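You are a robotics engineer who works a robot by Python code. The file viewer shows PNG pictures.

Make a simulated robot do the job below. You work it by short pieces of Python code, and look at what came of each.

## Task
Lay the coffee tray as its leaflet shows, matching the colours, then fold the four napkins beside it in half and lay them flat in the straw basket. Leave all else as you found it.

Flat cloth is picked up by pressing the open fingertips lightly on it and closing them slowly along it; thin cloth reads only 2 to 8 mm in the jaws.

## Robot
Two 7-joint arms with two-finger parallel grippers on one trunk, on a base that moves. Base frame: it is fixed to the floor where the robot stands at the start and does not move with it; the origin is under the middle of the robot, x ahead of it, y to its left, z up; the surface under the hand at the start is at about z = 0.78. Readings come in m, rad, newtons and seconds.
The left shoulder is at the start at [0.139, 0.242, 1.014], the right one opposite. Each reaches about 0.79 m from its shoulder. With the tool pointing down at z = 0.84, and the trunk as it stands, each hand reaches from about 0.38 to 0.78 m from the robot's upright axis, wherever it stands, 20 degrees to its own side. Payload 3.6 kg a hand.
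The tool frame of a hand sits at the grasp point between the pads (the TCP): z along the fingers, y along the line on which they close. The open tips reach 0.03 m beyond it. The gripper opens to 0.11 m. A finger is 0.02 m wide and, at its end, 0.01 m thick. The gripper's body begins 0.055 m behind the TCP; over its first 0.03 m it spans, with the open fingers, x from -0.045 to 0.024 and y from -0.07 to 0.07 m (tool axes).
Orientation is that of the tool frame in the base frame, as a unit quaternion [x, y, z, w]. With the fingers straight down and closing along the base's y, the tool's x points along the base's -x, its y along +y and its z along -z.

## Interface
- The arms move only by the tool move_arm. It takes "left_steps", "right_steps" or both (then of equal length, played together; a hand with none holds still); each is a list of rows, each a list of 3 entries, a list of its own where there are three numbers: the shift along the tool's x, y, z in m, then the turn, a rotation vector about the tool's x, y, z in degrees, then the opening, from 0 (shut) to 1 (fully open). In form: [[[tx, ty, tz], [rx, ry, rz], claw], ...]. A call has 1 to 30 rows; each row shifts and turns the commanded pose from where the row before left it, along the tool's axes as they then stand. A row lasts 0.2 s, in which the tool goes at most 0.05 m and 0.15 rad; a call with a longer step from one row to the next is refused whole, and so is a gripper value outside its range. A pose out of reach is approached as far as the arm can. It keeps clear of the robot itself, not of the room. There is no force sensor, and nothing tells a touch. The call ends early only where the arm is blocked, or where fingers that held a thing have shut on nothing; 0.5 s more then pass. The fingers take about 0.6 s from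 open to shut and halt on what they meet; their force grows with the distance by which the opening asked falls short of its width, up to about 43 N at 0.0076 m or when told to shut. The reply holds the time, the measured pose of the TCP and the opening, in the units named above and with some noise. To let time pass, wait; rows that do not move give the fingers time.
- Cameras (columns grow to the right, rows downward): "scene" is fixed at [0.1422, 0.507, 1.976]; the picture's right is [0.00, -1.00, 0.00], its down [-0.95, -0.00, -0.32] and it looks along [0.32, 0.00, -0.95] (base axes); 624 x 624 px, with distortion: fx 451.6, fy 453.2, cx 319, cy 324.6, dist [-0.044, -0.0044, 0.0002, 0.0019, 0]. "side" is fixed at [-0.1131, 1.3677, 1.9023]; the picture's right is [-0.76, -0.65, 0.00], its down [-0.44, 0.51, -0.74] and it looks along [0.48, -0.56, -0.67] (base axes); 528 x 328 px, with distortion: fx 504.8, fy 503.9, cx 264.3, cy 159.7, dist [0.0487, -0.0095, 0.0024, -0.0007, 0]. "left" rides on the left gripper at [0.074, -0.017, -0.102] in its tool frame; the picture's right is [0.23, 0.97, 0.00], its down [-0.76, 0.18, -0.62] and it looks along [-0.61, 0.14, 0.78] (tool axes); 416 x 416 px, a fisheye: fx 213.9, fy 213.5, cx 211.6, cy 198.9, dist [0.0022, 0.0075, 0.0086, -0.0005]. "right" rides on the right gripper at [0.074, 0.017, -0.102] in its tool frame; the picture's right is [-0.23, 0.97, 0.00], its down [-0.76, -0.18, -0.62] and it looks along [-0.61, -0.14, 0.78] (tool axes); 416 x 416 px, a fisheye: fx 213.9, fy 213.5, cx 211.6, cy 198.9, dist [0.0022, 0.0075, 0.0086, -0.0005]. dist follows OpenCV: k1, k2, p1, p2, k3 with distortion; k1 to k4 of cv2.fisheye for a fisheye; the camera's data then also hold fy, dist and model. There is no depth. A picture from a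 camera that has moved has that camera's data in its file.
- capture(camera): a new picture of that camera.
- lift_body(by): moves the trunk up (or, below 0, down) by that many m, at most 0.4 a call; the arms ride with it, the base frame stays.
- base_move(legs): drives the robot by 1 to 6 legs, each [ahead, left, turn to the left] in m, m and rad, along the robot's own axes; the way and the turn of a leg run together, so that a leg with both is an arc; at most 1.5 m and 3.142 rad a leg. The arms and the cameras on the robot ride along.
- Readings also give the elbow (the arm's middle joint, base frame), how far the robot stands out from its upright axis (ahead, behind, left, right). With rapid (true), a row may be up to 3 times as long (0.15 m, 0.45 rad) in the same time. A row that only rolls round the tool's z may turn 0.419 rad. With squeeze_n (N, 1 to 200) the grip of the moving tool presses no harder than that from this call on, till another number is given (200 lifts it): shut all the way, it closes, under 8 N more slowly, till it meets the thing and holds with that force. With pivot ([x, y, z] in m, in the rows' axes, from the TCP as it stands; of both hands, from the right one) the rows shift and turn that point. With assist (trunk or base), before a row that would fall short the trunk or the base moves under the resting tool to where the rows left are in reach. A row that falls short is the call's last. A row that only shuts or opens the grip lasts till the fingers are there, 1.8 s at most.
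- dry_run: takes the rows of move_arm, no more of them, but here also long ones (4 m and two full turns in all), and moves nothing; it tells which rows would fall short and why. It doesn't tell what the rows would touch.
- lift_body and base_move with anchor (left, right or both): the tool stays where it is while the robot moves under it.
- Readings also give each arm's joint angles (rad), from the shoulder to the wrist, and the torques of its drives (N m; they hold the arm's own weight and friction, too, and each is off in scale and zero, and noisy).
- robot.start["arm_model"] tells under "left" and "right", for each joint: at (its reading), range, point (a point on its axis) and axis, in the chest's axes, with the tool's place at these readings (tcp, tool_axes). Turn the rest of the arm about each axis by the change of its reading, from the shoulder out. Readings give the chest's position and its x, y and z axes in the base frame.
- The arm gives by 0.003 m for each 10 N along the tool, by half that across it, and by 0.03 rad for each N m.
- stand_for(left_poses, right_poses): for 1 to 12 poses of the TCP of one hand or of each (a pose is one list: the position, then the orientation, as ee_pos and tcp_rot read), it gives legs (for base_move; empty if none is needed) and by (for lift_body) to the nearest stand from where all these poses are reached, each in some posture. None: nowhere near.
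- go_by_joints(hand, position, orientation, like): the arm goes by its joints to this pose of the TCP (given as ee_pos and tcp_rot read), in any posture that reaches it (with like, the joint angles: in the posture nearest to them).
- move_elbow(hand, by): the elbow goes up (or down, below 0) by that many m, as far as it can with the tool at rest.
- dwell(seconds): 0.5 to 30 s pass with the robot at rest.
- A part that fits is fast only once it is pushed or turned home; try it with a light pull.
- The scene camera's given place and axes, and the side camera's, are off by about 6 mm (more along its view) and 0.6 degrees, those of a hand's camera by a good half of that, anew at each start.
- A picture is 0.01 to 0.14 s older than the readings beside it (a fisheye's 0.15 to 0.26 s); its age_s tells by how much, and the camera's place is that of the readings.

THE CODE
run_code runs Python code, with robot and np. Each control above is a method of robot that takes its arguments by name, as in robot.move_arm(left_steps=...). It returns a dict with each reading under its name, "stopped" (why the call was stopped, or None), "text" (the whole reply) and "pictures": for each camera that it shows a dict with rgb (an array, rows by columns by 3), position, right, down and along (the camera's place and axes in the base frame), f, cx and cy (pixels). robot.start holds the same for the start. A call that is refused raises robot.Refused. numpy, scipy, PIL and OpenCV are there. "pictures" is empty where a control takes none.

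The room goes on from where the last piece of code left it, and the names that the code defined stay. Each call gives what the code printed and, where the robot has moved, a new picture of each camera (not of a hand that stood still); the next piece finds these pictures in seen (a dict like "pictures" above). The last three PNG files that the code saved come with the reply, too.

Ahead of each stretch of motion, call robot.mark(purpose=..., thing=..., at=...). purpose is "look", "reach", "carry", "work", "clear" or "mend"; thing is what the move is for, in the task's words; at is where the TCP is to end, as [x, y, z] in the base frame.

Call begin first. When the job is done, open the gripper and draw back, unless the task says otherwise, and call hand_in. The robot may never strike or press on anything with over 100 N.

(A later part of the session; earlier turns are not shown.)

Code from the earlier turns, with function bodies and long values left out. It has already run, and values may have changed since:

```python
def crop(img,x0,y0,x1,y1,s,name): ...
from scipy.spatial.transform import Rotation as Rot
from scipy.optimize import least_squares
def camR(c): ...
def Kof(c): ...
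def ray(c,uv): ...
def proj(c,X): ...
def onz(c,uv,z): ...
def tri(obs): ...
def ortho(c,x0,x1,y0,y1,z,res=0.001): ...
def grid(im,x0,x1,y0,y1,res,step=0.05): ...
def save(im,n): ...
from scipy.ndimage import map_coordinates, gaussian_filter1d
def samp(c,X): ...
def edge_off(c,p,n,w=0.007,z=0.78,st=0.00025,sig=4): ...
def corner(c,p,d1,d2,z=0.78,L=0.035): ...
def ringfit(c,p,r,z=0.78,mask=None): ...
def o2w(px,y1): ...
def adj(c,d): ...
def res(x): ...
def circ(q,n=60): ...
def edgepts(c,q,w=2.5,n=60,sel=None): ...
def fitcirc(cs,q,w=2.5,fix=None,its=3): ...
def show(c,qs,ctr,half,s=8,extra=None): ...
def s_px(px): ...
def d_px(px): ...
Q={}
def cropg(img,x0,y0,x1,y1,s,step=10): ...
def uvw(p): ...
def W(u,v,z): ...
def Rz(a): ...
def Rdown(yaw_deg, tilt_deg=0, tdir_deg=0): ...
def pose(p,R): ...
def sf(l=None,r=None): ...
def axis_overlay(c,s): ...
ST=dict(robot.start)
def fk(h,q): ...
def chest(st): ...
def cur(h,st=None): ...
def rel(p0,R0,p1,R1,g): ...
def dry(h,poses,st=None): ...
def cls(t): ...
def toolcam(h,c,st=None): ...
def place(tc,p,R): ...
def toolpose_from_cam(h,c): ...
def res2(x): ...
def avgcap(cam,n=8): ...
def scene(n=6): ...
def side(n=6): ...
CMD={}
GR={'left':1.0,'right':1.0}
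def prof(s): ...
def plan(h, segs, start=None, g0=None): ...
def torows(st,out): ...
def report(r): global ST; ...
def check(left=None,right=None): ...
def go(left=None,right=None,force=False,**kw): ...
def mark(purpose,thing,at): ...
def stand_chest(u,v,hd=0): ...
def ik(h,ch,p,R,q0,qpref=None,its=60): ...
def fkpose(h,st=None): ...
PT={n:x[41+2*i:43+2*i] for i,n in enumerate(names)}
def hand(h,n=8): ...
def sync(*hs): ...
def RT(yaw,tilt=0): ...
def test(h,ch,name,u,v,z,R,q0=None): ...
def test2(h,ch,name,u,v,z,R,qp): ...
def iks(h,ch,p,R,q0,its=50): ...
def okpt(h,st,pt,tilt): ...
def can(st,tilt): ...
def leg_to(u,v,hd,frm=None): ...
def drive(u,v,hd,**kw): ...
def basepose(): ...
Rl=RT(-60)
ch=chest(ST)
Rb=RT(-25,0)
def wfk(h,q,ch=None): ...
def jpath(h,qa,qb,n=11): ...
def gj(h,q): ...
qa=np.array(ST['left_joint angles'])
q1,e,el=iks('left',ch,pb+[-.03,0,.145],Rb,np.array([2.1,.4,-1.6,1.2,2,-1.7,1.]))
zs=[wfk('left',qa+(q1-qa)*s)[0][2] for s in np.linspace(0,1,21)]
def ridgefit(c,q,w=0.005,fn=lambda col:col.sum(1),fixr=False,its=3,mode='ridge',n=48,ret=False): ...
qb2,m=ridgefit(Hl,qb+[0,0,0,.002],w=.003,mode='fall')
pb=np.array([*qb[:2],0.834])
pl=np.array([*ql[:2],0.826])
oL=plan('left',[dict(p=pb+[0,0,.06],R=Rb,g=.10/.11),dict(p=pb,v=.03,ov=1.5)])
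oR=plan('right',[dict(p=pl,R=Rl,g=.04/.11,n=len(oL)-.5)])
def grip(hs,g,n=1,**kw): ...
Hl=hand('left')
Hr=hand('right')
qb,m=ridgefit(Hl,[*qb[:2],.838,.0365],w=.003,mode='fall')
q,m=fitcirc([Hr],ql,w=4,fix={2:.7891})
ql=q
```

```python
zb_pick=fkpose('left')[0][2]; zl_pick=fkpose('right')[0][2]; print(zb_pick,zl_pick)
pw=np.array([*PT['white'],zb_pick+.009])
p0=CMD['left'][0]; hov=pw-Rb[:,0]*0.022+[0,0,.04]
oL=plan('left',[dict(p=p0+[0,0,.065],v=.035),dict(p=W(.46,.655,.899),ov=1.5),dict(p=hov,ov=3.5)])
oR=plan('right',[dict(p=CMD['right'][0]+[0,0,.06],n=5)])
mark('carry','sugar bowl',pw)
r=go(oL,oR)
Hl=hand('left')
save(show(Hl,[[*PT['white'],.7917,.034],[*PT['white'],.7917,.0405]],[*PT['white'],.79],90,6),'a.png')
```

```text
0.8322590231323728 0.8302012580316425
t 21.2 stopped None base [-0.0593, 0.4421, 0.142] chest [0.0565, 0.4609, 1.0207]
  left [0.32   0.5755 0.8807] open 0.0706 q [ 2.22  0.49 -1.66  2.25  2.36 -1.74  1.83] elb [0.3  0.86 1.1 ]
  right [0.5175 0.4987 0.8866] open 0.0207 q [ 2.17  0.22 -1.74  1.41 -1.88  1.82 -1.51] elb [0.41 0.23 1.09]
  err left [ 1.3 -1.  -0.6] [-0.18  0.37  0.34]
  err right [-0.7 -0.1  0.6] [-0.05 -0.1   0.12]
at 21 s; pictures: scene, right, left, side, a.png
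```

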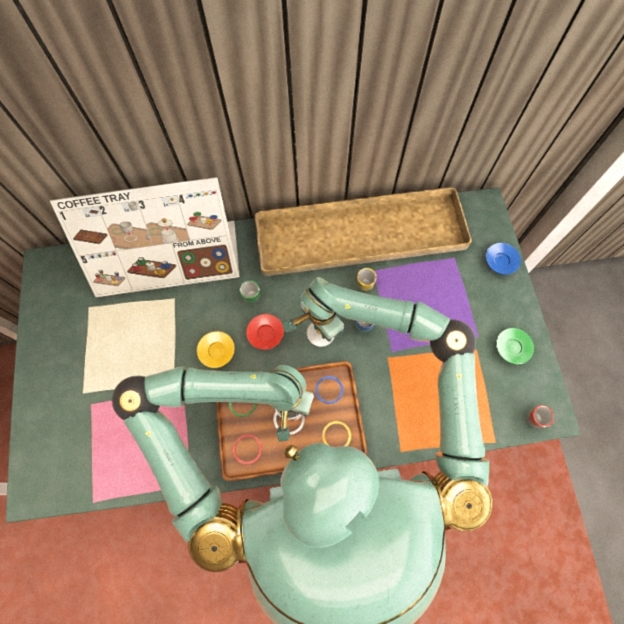

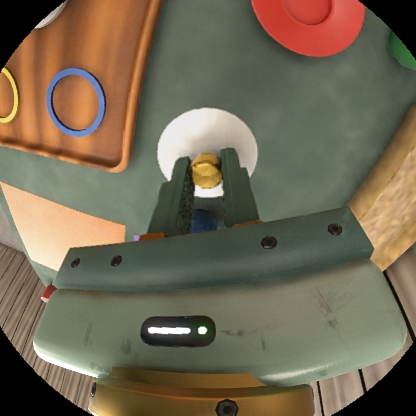

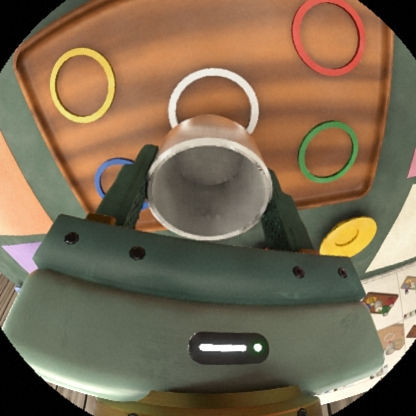

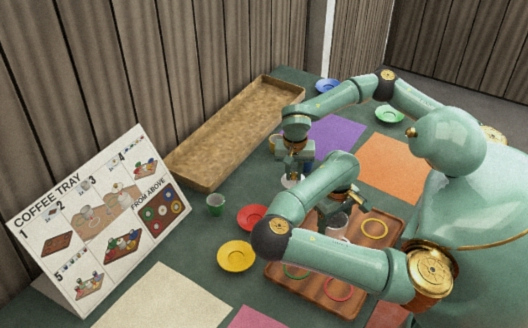

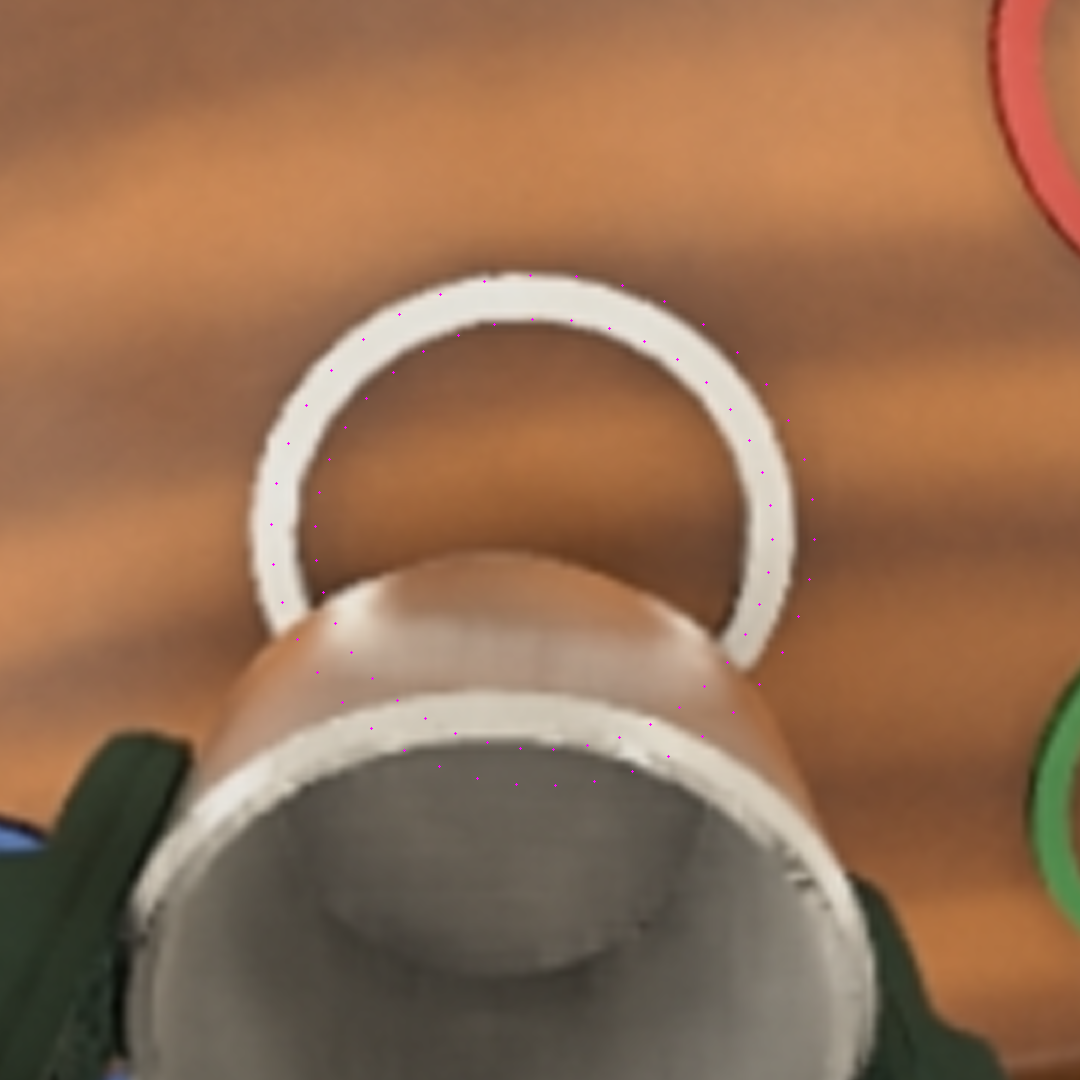

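```python
FN={'white':lambda c:c[:,2],'red':lambda c:c[:,0]-1.6*c[:,1]+.8*c[:,2],'green':lambda c:c[:,1]-.7*c[:,0],'blue':lambda c:c[:,2]-.3*c[:,0],'yellow':lambda c:c[:,1]-.3*c[:,2]}
def rings(c,ns):
    out={}
    for n in ns:
        q,m=ridgefit(c,[*PT[n],.7917,.0372 if n=='white' else .034],w=.008,fn=FN[n]); out[n]=q; print(n,np.round((q[:2]-PT[n])*1000,1),round(q[3],4),m)
    return out
rr=rings(Hl,['white','yellow','green','red'])
A_=np.array([PT[n] for n in rr]);B_=np.array([rr[n][:2] for n in rr]); sc=np.sqrt(((B_-B_.mean(0))**2).sum()/((A_-A_.mean(0))**2).sum()); print('scale',sc,'dz',(Hl['position'][2]-.7917)*(1-1/sc))
p,R=Hl['tp'],Hl['tR']
q,m=ridgefit(Hl,[*(p+R@[0,0,-.004]),.0363],w=.003,mode='fall'); print(q,m,R.T@(q[:3]-p))
save(show(Hl,[rr['white'],q],[*PT['white'],.79],120,4),'a.png')
```

```text
white [-0.3 -3. ] 0.0371 0.00032
yellow [-1.2 -3. ] 0.0341 0.0001
green [ 0.1 -3.9] 0.0337 5e-05
red [ 0.9 -3.3] 0.0338 7e-05
scale 0.9971953875586429 dz -0.0005277440391959607
[0.32   0.5749 0.8851 0.0364] 0.00019 [-0.0001  0.0002 -0.004 ]
at 21 s; pictures: a.png
```

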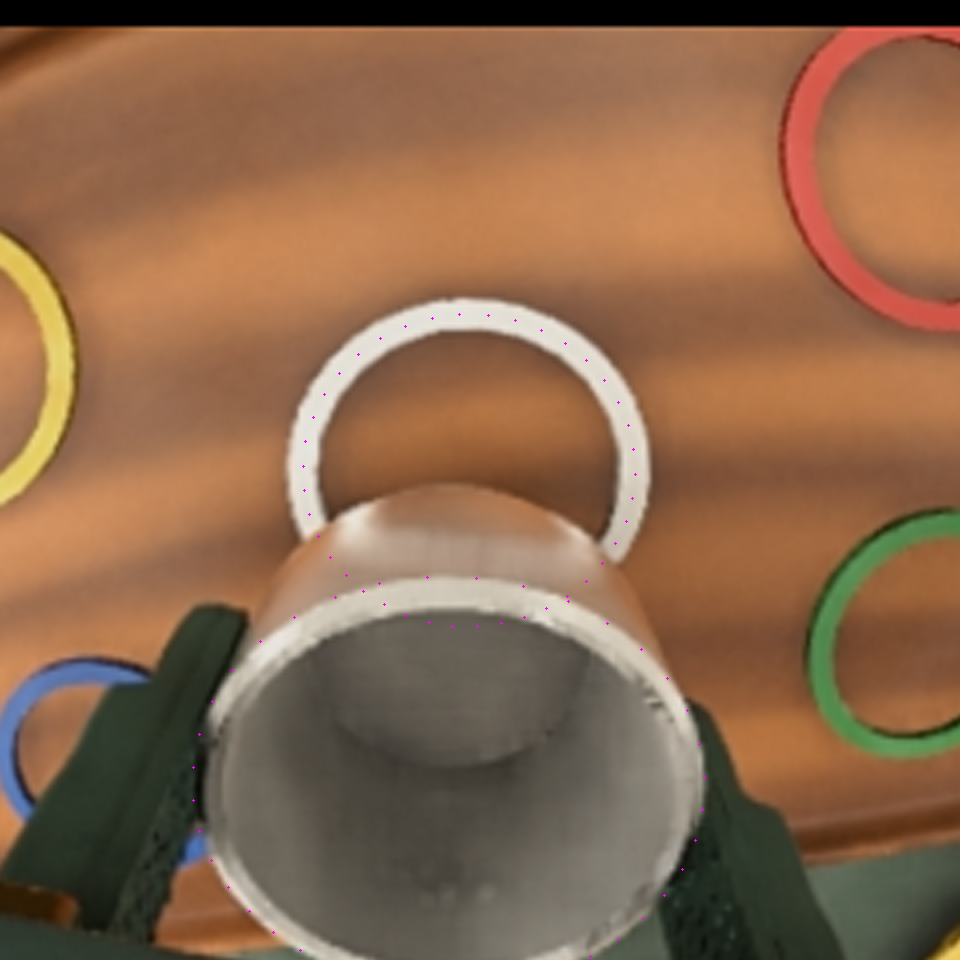

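```python
def tocmd(h,p):
    return np.array(p)+CMD[h][0]-fkpose(h)[0]
def errs(h):
    p,R=fkpose(h); print(h,'fk',p,'fk-cmd',np.round((p-CMD[h][0])*1000,1),np.round(np.degrees(Rot.from_matrix(R@CMD[h][1].T).as_rotvec()),2),'tq',ST[h+'_joint torques'])
errs('left')
pw=tocmd('left',[*rr['white'][:2],0.839])
oL=plan('left',[dict(p=pw+[0,0,.014],n=3),dict(p=pw,v=.006,ov=.7)])
r=go(oL); errs('left')
Hl=hand('left'); rr=rings(Hl,['yellow','green','red'])
save(show(Hl,[],[*PT['white'],.80],110,5),'a.png')
```

```text
left fk [0.3199 0.5747 0.8811] fk-cmd [ 1.2 -1.8 -0.2] [-0.24  0.3   0.35] tq [13.06, -0.12, 7.29, -2.07, 0.12, 0.05, -0.03]
t 22.9 stopped None base [-0.0593, 0.4421, 0.14] chest [0.056, 0.4607, 1.0209]
  left [0.2973 0.58   0.8415] open 0.0706 q [ 2.14  0.5  -1.72  2.35  2.2  -1.68  1.91] elb [0.3  0.87 1.08]
  right [0.5176 0.4986 0.8862] open 0.0207 q [ 2.16  0.22 -1.74  1.4  -1.88  1.82 -1.52] elb [0.41 0.23 1.09]
  err left [ 1.1 -1.5  2.3] [-0.11  0.02  0.22]
left fk [0.2968 0.5793 0.842 ] fk-cmd [ 0.6 -2.2  2.8] [-0.13  0.01  0.23] tq [11.7, 0.1, 4.66, -1.12, -0.33, -0.1, 0.07]
yellow [-1.4 -2.6] 0.0343 0.00016
green [-0.1 -2.7] 0.0337 6e-05
red [ 0.6 -2. ] 0.0338 5e-05
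at 23 s; pictures: scene, left, side, a.png
```

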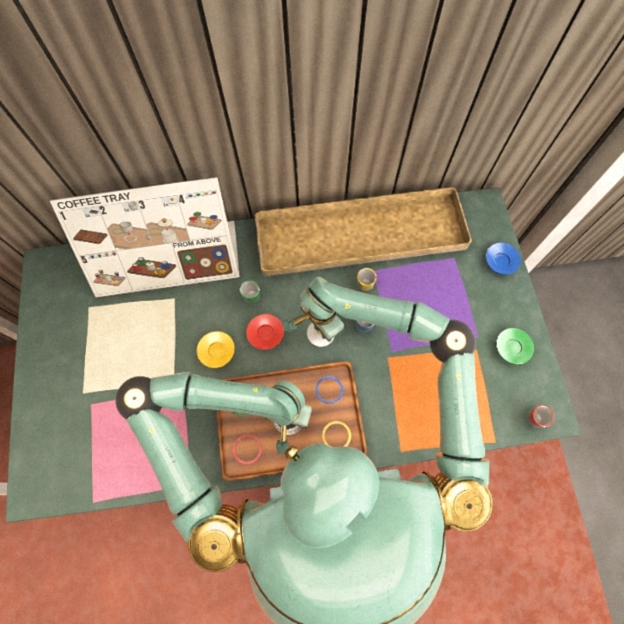

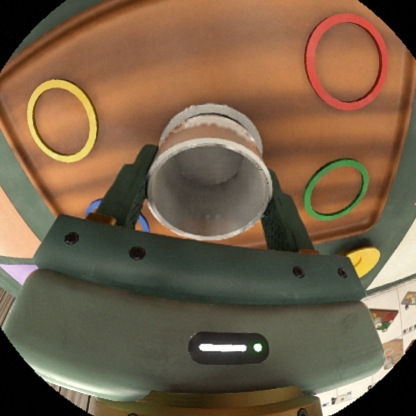

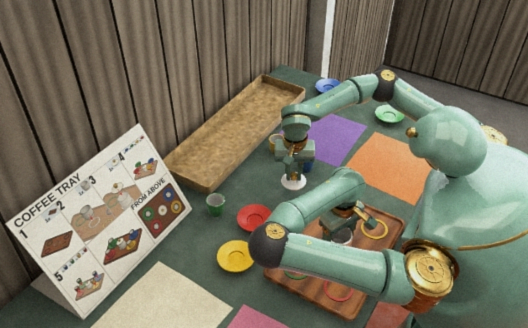

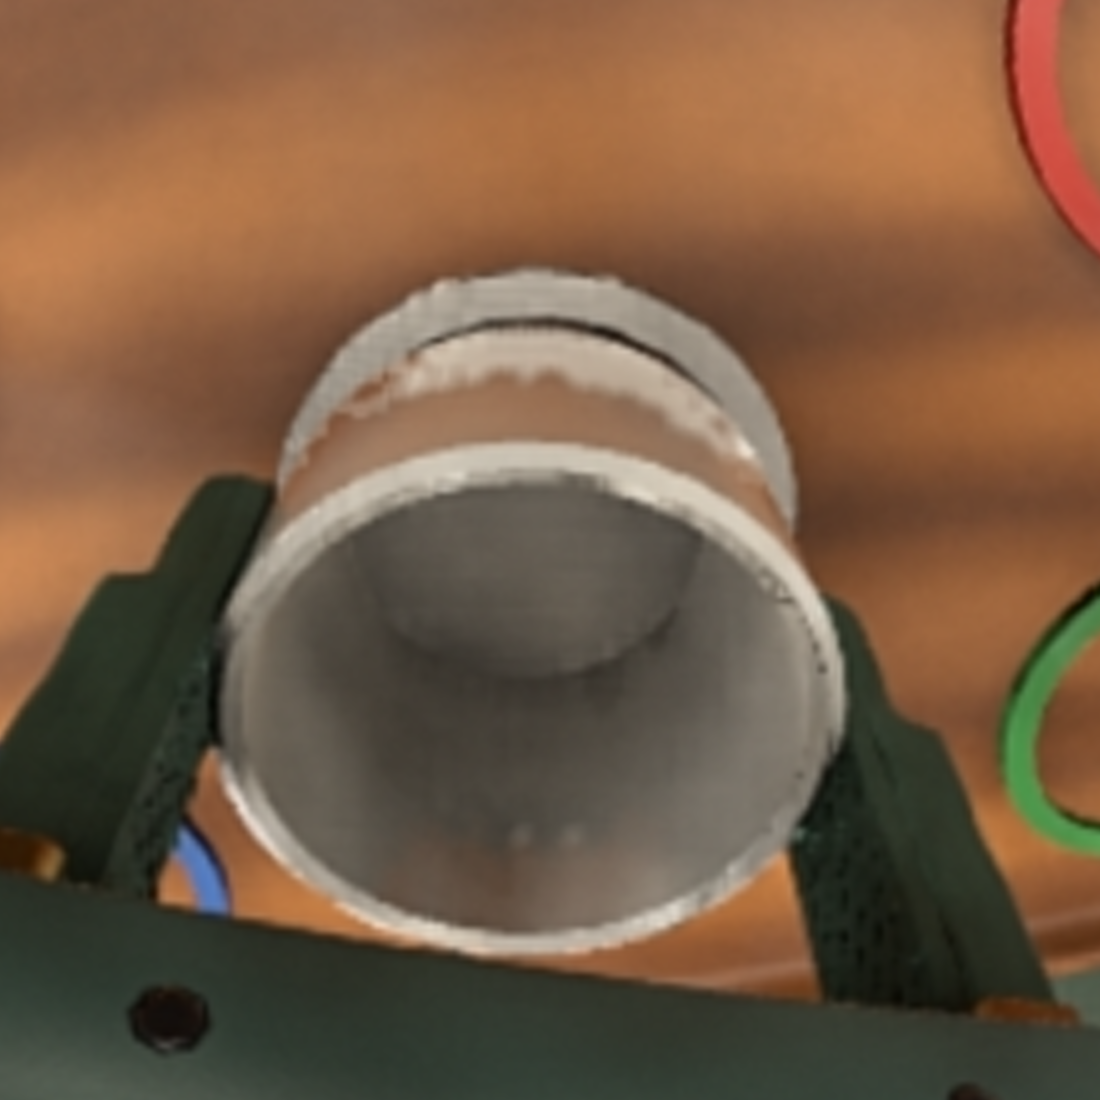

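```python
def hold(h,n): return [(CMD[h][0],CMD[h][1],GR[h])]*n
mark('clear','sugar bowl',CMD['left'][0]+[0,0,.08])
r=grip(['left'],0.098/.11)
p0=CMD['left'][0]; Rs=RT(-50)
pys=np.array([*(Q['ys'][:2]+[.002,-.003]),.862])
oL=plan('left',[dict(p=p0+[0,0,.07],v=.04),dict(p=pys+[0,0,.04],R=Rs,g=1,ov=.8),dict(p=pys,ov=2.5,n=3)])
plid=np.array([*PT['white'],.927])-Rl[:,0]*.022
oR=hold('right',3)+plan('right',[dict(p=CMD['right'][0]+[0,0,.041],n=3),dict(p=plid,ov=2)])
print(len(oL),len(oR))
mark('carry','lid of the sugar bowl',[*PT['white'],.891])
r=go(oL,oR)
Hr=hand('right');Hl=hand('left'); errs('right'); errs('left')
rr=rings(Hr,['yellow','green','red'])
save(show(Hr,[[*PT['white'],.8465,.0363]],[*PT['white'],.85],100,5),'a.png')
```

```text
t 24.3 stopped None base [-0.0593, 0.4421, 0.14] chest [0.0564, 0.4608, 1.0207]
  left [0.2979 0.5802 0.8391] open 0.0984 q [ 2.13  0.5  -1.72  2.35  2.19 -1.68  1.91] elb [0.3  0.87 1.07]
  right [0.5179 0.4981 0.8868] open 0.0207 q [ 2.17  0.22 -1.74  1.4  -1.88  1.82 -1.52] elb [0.41 0.23 1.09]
11 11
t 27.5 stopped None base [-0.0593, 0.4421, 0.142] chest [0.0567, 0.4614, 1.0198]
  left [0.4847 0.7826 0.8604] open 0.1095 q [ 1.95  0.81 -1.5   1.64  2.29 -2.05  0.65] elb [0.24 0.94 1.02]
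  right [0.3108 0.5646 0.9278] open 0.0207 q [ 2.23  0.02 -1.5   1.85 -1.85  1.89 -0.87] elb [0.4  0.29 1.11]
  err left [-0.1 -0.5 -1.6] [-0.07  0.15  0.19]
  err right [-0.5 -0.9  0.8] [0.1  0.21 0.07]
right fk [0.3106 0.5647 0.9287] fk-cmd [-0.7 -0.9  1.7] [0.22 0.18 0.01] tq [12.16, 2.88, 6.97, -1.93, 0.11, -0.02, 0.28]
left fk [0.4846 0.7823 0.8616] fk-cmd [-0.2 -0.8 -0.4] [-0.02  0.05  0.21] tq [16.54, -0.26, 7.85, -0.47, -0.01, -0.02, 0.02]
yellow [ 0.9 -0.3] 0.0342 0.00012
green [3.  3.1] 0.0347 9e-05
red [ 1.8 -0.5] 0.0323 0.001
at 28 s; pictures: scene, right, left, side, a.png
```

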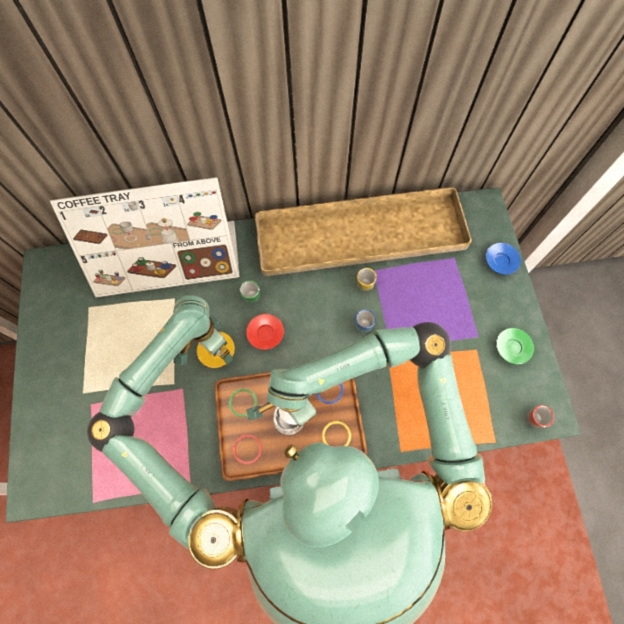

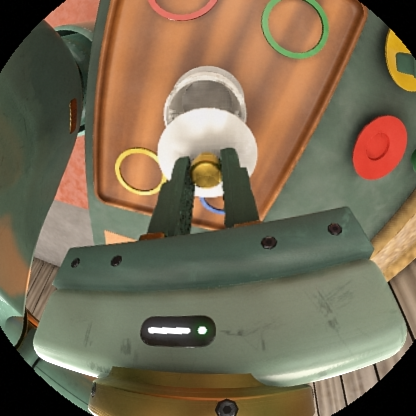

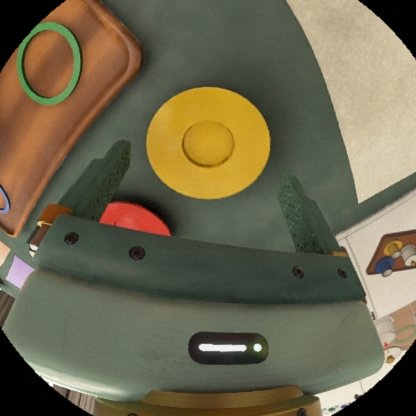

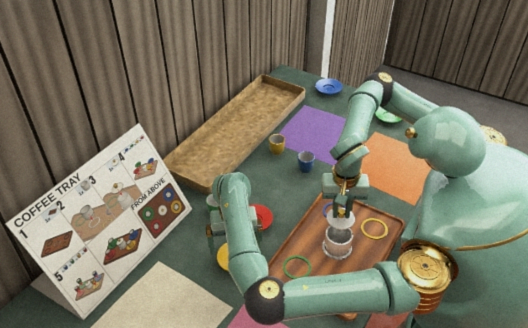

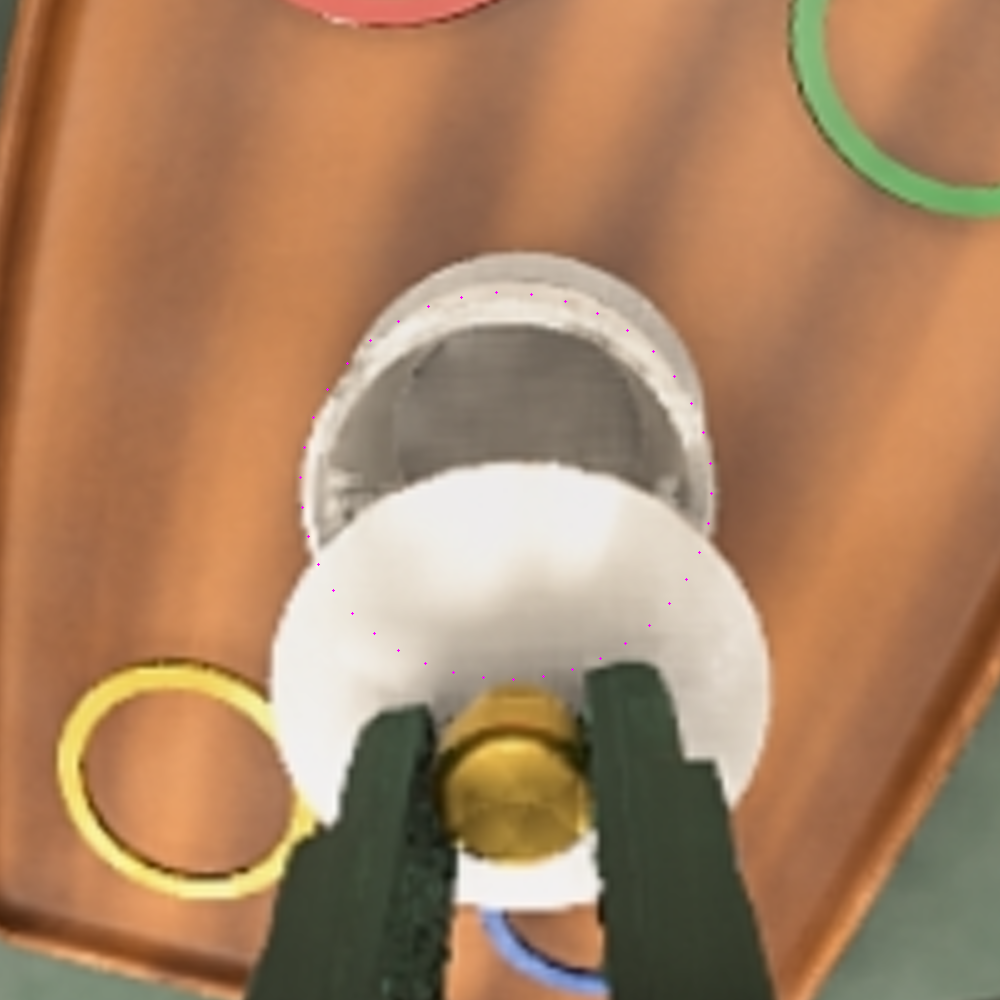

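```python
def arcfit(c,q,dirv,half,w=.003,fn=lambda col:col.sum(1),mode='rise',fixr=0,n=40,its=3):
    q=np.array(q,float); a0=np.arctan2(dirv[1],dirv[0])
    for it in range(its):
        pts=[]
        for a in a0+np.radians(np.linspace(-half,half,n)):
            nn=np.array([np.cos(a),np.sin(a)]); s=np.arange(q[3]-w,q[3]+w,.0001)
            col=samp(c,np.c_[q[0]+s*nn[0],q[1]+s*nn[1],np.full(len(s),q[2])]); g=fn(col)
            if mode=='ridge': g=gaussian_filter1d(g,5,mode='nearest'); g=g-g.min()
            elif mode=='any': g=np.linalg.norm(gaussian_filter1d(col,5,axis=0,order=1,mode='nearest'),axis=1)
            else: g=gaussian_filter1d(g,5,order=1,mode='nearest')*(1 if mode=='rise' else -1)
            j=np.argmax(g)
            if g[j]<=0: continue
            m=(g>.75*g[j])&(abs(s-s[j])<.003); pts.append(q[:2]+nn*(s[m]*g[m]).sum()/g[m].sum())
        pts=np.array(pts)
        f=least_squares(lambda p:np.r_[np.linalg.norm(pts-p[:2],axis=1)-p[2],(p[2]-q[3])*fixr],[q[0],q[1],q[3]],loss='cauchy',f_scale=.0004)
        q=np.array([f.x[0],f.x[1],q[2],f.x[2]])
    return q,round(float(np.median(abs(f.fun))),5)
qi,m=arcfit(Hr,[*PT['white'],.8465,.032],Hr['tR'][:,0],95); print(qi,m,qi[:2]-PT['white'])
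qo,m=arcfit(Hr,[*qi[:3],.0363],Hr['tR'][:,0],100,w=.002,mode='fall'); print(qo,m)
p,R=Hr['tp'],Hr['tR']; q,m=fitcirc([Hr],[*(p+R@[0,0,.041]),.038],w=3,fix={2:(p+R@[0,0,.041])[2]}); print('lid in hand',R.T@(q[:3]-p),q[3]); off=q[:3]-p
D2=side();S2=scene()
qd,m=fitcirc([D2],[*PT['white'],.8465,.0363],w=1,fix={2:.8465}); print('side',qd,m)
for z in(.798,.8,.802):
    qs,m=fitcirc([Hl],[*Q['ys'][:2],z,.0516],w=6,fix={2:z}); print(qs,m,Hl['tR'].T@(qs[:3]-Hl['tp']))
qs,m=fitcirc([Hl],[*Q['ys'][:2],.8,.0516],w=6,fix={2:.8})
save(np.hstack([show(Hr,[qi,qo],qi[:3],80,5),show(Hl,[qs],qs[:3],80,5)]),'a.png')
```

```text
[0.2987 0.5816 0.8465 0.0324] 0.00019 [ 0.001  -0.0012]
[0.2987 0.5816 0.8465 0.0368] 0.00027
lid in hand [-0.0001 -0.0007  0.041 ] 0.03813103392772506
side [0.2972 0.5814 0.8465 0.0369] 0.00034907999166996356
[0.4863 0.7806 0.798  0.0523] 9.345863088001949e-05 [-0.0024 -0.0001  0.0636]
[0.4855 0.7811 0.8    0.0517] 9.1539900110231e-05 [-0.0015 -0.0003  0.0616]
[0.4846 0.7816 0.802  0.051 ] 0.00010957879283509525 [-0.0005 -0.0005  0.0596]
at 28 s; pictures: a.png
```

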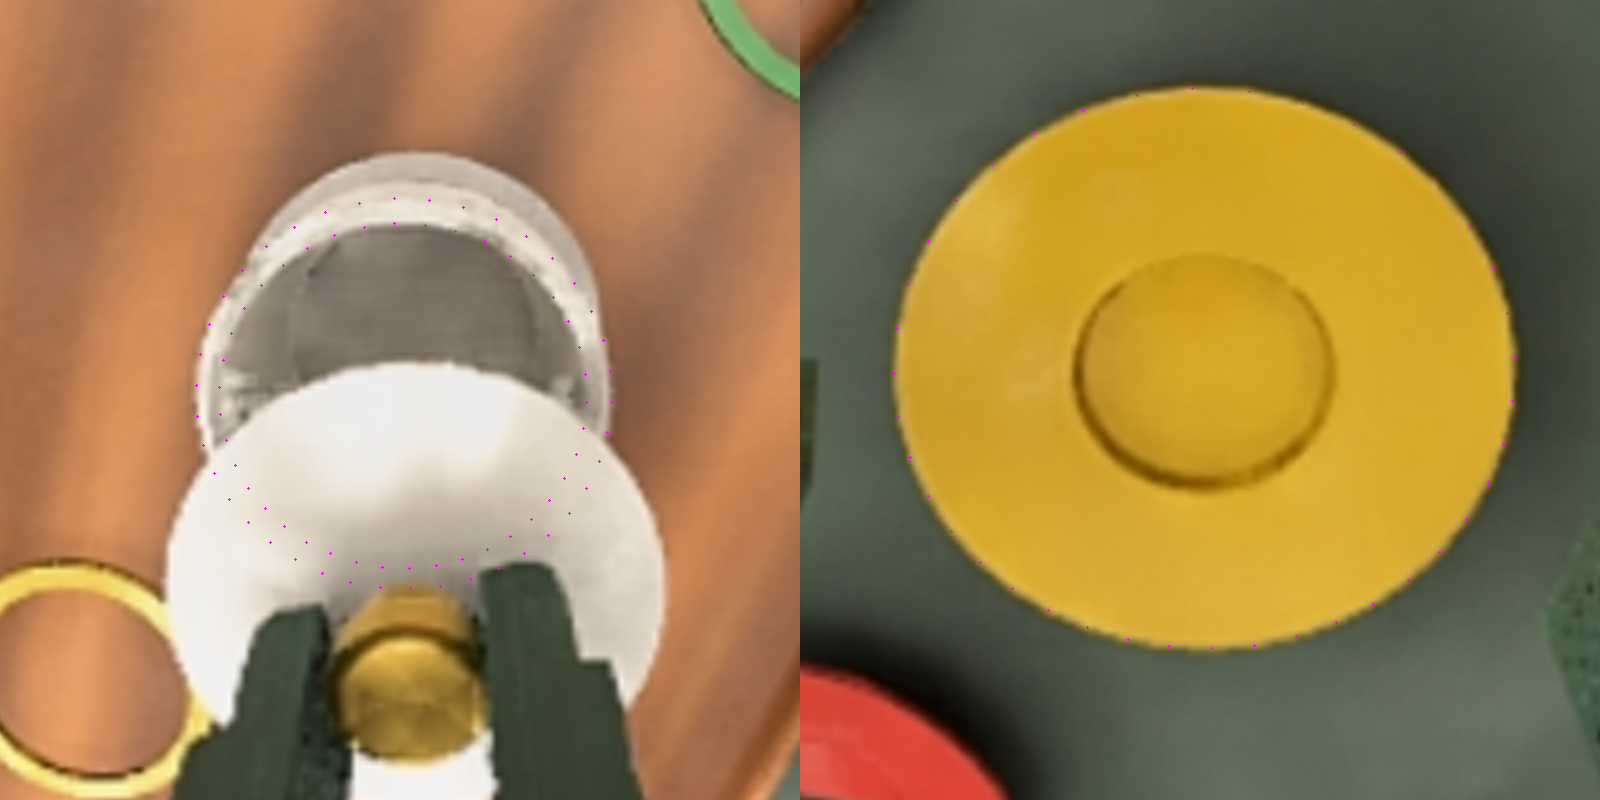

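```python
pt=tocmd('right',[*(qi[:2]-off[:2]),.8885])
oR=plan('right',[dict(p=pt+[0,0,.02],n=3),dict(p=pt,v=.008,ov=.7)])
ps=tocmd('left',[*qs[:2],.8215])
oL=plan('left',[dict(p=ps+[0,0,.025],n=2),dict(p=ps,v=.01,ov=.7)])
print(len(oL),len(oR))
r=go(oL,oR); errs('right'); errs('left')
Hr=hand('right');Hl=hand('left');D2=side()
qs2,m=fitcirc([Hl],qs,w=4,fix={2:.8}); print(qs2,m,Hl['tR'].T@(qs2[:3]-Hl['tp']))
p,R=Hr['tp'],Hr['tR']; q,m=fitcirc([Hr],[*(p+R@[0,0,.041]),.038],w=3,fix={2:(p+R@[0,0,.041])[2]}); print('lid in hand',R.T@(q[:3]-p),q[3])
save(np.hstack([show(Hr,[q],qi[:3],80,4),show(Hl,[qs2],qs[:3],107,3)[:640,:640],show(D2,[],qi[:3],32,10)]),'a.png')
```

```text
5 6
t 29.9 stopped None base [-0.0593, 0.4421, 0.14] chest [0.056, 0.4605, 1.0202]
  left [0.4856 0.7821 0.8204] open 0.1095 q [ 1.83  0.81 -1.46  1.64  2.17 -1.99  0.61] elb [0.24 0.94 1.  ]
  right [0.2995 0.5815 0.8933] open 0.0207 q [ 2.15 -0.04 -1.53  1.84 -1.92  1.85 -0.8 ] elb [0.4  0.31 1.09]
  err left [-0.1  0.2 -1.5] [-0.11  0.04  0.19]
  err right [-0.4 -1.2  6.5] [ 0.62 -0.04  0.07]
right fk [0.2991 0.5815 0.8939] fk-cmd [-0.9 -1.3  7.1] [ 0.54 -0.14  0.06] tq [7.98, -0.05, 3.5, -0.06, 0.31, -0.47, 0.24]
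left fk [0.4855 0.7815 0.8212] fk-cmd [-0.2 -0.5 -0.7] [-0.05 -0.05  0.21] tq [15.75, 1.07, 7.98, -0.13, -0.02, 0.02, -0.04]
[0.4859 0.7812 0.8    0.0517] 9.330563692189209e-05 [-0.0005  0.      0.0212]
lid in hand [ 0.0012 -0.0003  0.041 ] 0.03745071890575292
at 30 s; pictures: scene, right, left, side, a.png
```

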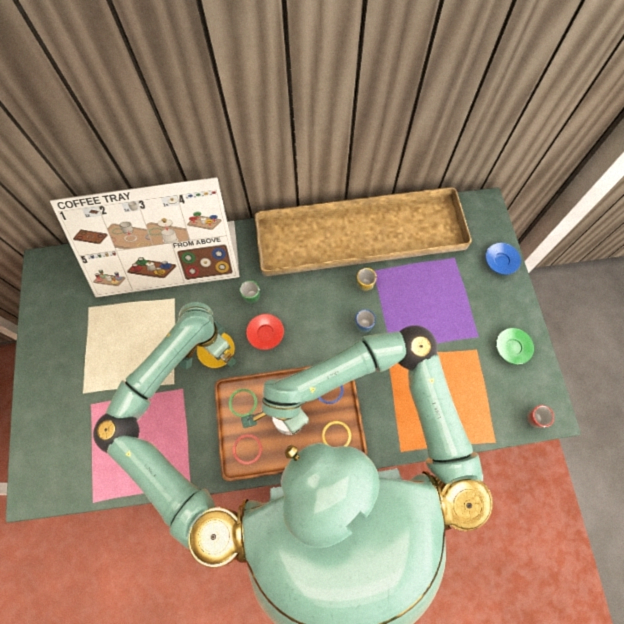

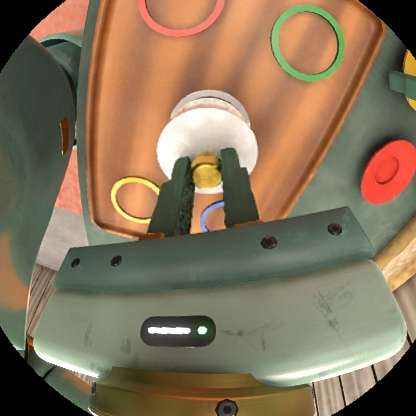

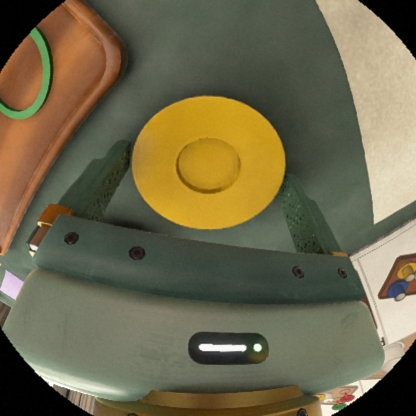

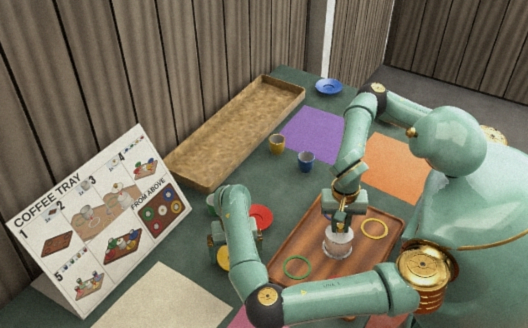

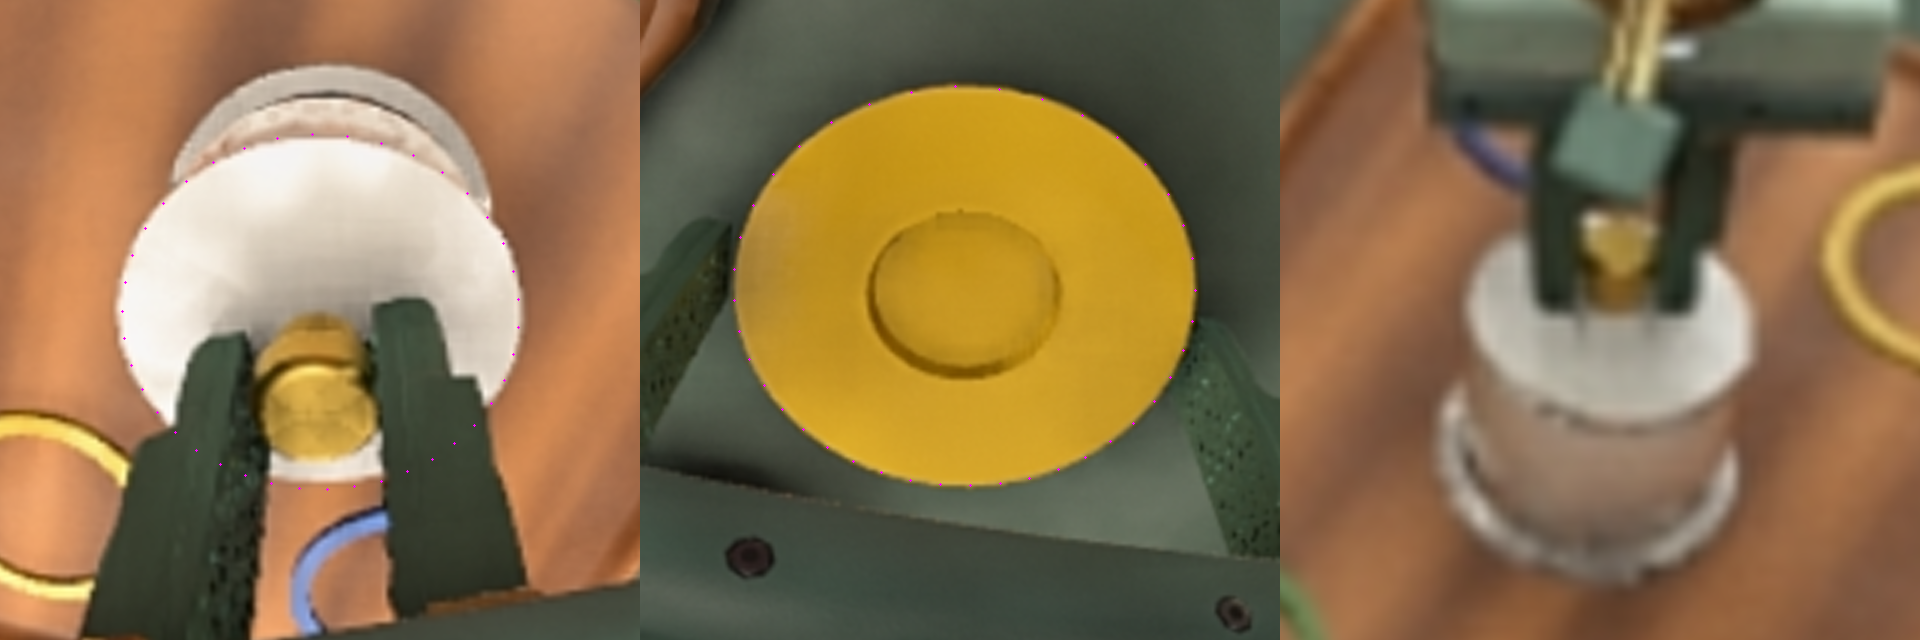

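```python
def circ3(q,n=60):
    a=np.linspace(0,2*np.pi,n,endpoint=False); P=np.c_[q[3]*np.cos(a),q[3]*np.sin(a),np.zeros(n)]
    return q[:3]+Rot.from_rotvec([q[4],q[5],0]).apply(P)
def edge3(c,q,w,n=72,mask=None):
    uv=proj(c,circ3(q,n)); t=np.roll(uv,-1,0)-np.roll(uv,1,0); nn=np.c_[t[:,1],-t[:,0]]; nn/=np.linalg.norm(nn,axis=1,keepdims=True)
    s=np.arange(-w,w+.01,.1); im=c['rgb'].astype(float); out=[]
    for i in range(n):
        if mask is not None and not mask(uv[i]): continue
        p=uv[i]+s[:,None]*nn[i]
        col=np.stack([map_coordinates(im[...,k],[p[:,1],p[:,0]],order=1,mode='nearest') for k in range(3)],-1)
        g=np.linalg.norm(gaussian_filter1d(col,4,axis=0,order=1,mode='nearest'),axis=1); j=np.argmax(g)
        m=(g>0.7*g[j])&(abs(s-s[j])<1.5); out.append(uv[i]+nn[i]*(s[m]*g[m]).sum()/g[m].sum())
    return np.array(out)
def fit3(cs,q,ws,fixr=True,masks=None,its=3):
    q=np.array(q,float); r0=q[3]
    for it in range(its):
        E=[(c,ray(c,edge3(c,q,w,mask=masks[i] if masks else None))) for i,(c,w) in enumerate(zip(cs,ws))]
        def rs(p):
            nrm=Rot.from_rotvec([p[4],p[5],0]).apply([0,0,1]); r=[]
            for c,d in E:
                X=c['position']+d*(((p[:3]-c['position'])@nrm)/(d@nrm))[:,None]; r+=list(np.linalg.norm(X-p[:3],axis=1)-p[3])
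            if fixr: r.append((p[3]-r0)*30)
            return np.array(r)
        f=least_squares(rs,q,loss='cauchy',f_scale=.0004); q=f.x
    return q,round(float(np.median(abs(f.fun))),5)
q3,m=fit3([Hr],[*q[:3],.0381,0,0],[4]); print(q3,m,np.degrees(R.T@[q3[4],q3[5],0]),R.T@(q3[:3]-p))
q4,m=fit3([Hr,D2],q3,[3,1.2]); print(q4,m,np.degrees(R.T@[q4[4],q4[5],0]))
qr_,m=arcfit(Hr,[*PT['white'],.7917,.0405],R[:,0],60,w=.004,mode='fall',fn=lambda c:c[:,2],fixr=30); print('ring',qr_,m)
save(np.hstack([show(Hr,[qr_],qi[:3],80,6,circ3(q3,50)),show(D2,[[*qd[:2],.8465,.0365]],qi[:3],24,20,circ3(q4,30))]),'a.png')
```

```text
[0.2982 0.5823 0.8525 0.0381 0.0857 0.0337] 0.00013 [-1.535   5.0453  0.0298] [ 0.001  -0.0005  0.0413]
[0.2979 0.5822 0.8528 0.0381 0.0936 0.0255] 0.00033 [-2.1847  5.112   0.0265]
ring [0.2991 0.5828 0.7917 0.0405] 0.00015
at 30 s; pictures: a.png
```

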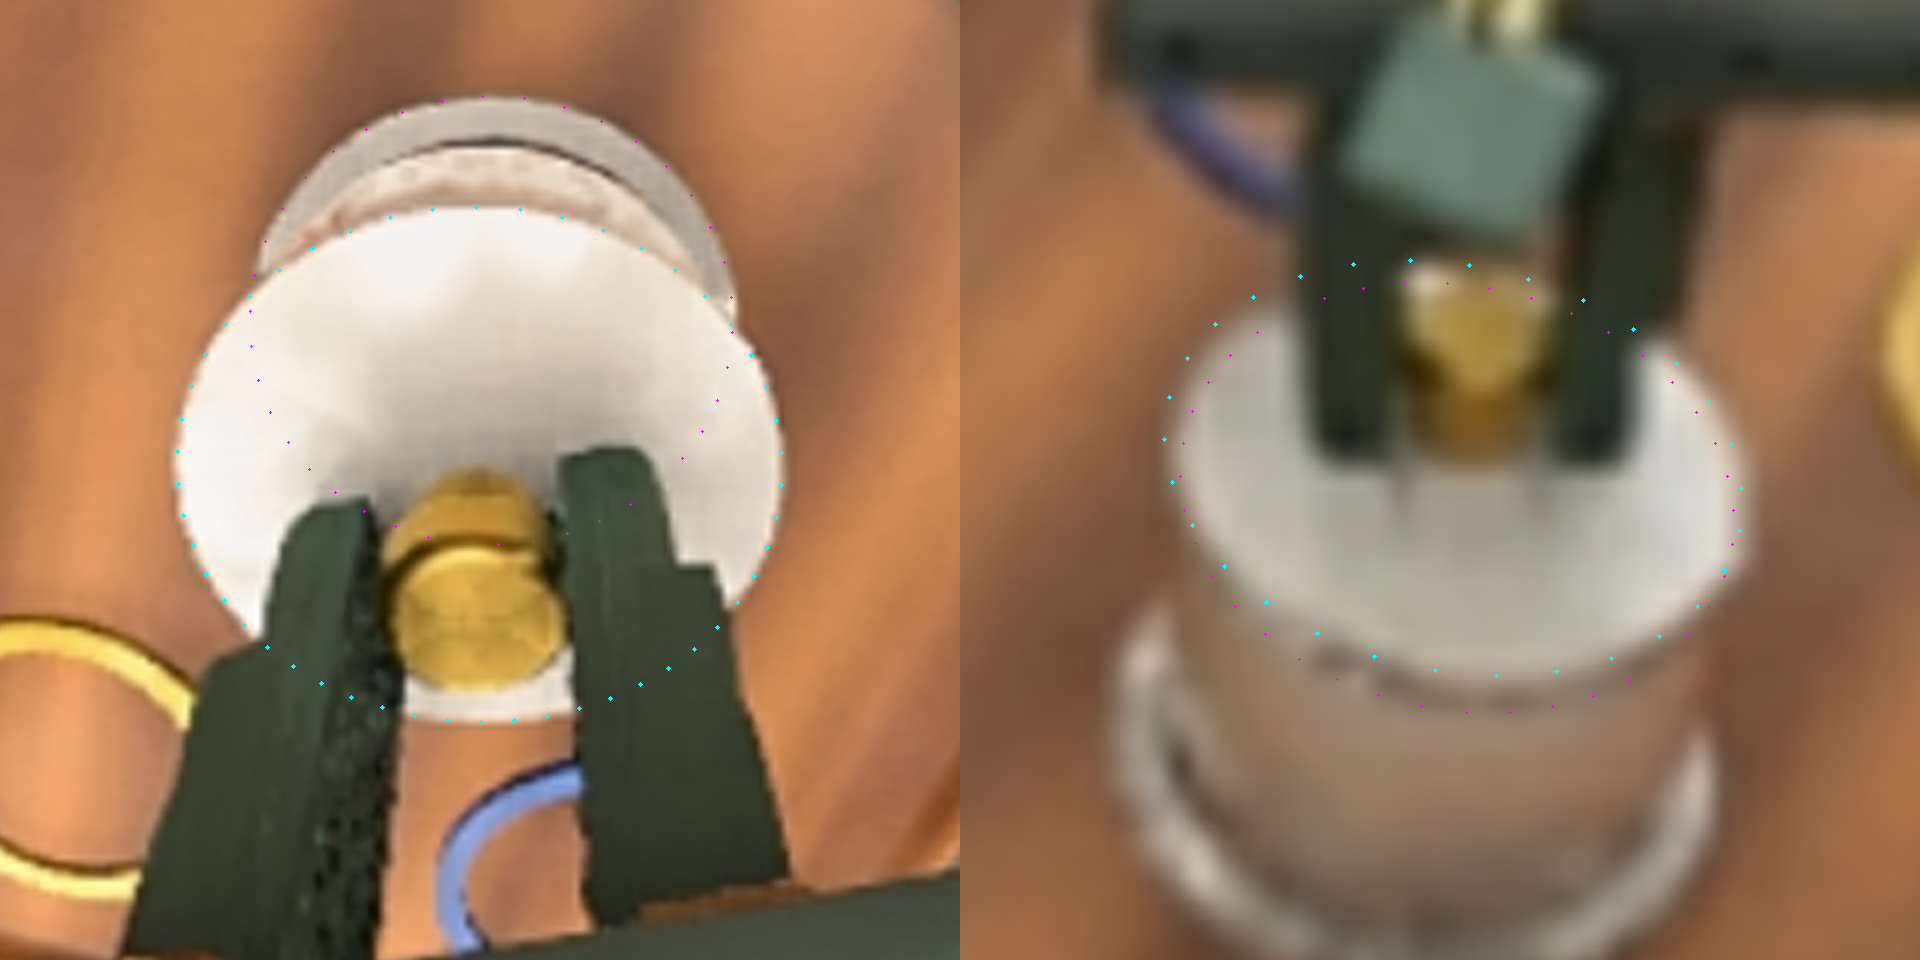

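```python
p0=CMD['right'][0]; d=np.array([.45,-.89,0])*.0022
mark('mend','lid of the sugar bowl',p0+d+[0,0,.004])
oR=plan('right',[dict(p=p0+[0,0,.007],n=2),dict(p=p0+d+[0,0,.007],n=2,ov=1),dict(p=p0+d+[0,0,.0005],n=2.5,ov=.5)])
r=go(right=oR); errs('right')
Hr=hand('right');D2=side();p,R=Hr['tp'],Hr['tR']
q3,m=fit3([Hr],[*(p+R@[0.0005,-.0005,.041]),.0381,0.03,0.01],[5]); print(q3,m,np.degrees(R.T@[q3[4],q3[5],0]),R.T@(q3[:3]-p))
save(np.hstack([show(Hr,[],qi[:3],80,6,circ3(q3,50)),show(D2,[],qi[:3],24,20)]),'a.png')
```

```text
t 31.3 stopped None base [-0.0593, 0.4421, 0.142] chest [0.0564, 0.4613, 1.0202]
  left [0.4862 0.7827 0.8205] open 0.1095 q [ 1.83  0.81 -1.46  1.64  2.17 -1.99  0.61] elb [0.24 0.94 1.  ]
  right [0.3001 0.5808 0.8893] open 0.0207 q [ 2.14 -0.04 -1.54  1.85 -1.92  1.84 -0.8 ] elb [0.4  0.31 1.09]
  err right [-0.8  0.   2. ] [0.2  0.16 0.07]
right fk [0.2994 0.5804 0.8894] fk-cmd [-1.5 -0.4  2.1] [0.13 0.1  0.16] tq [11.01, 3.22, 6.6, -1.04, 0.16, 0.1, 0.23]
[ 0.299   0.5796  0.8479  0.0381  0.0025 -0.008 ] 0.00013 [-0.4468 -0.1735 -0.0012] [-0.0005 -0.0008  0.0415]
at 31 s; pictures: scene, right, side, a.png
```

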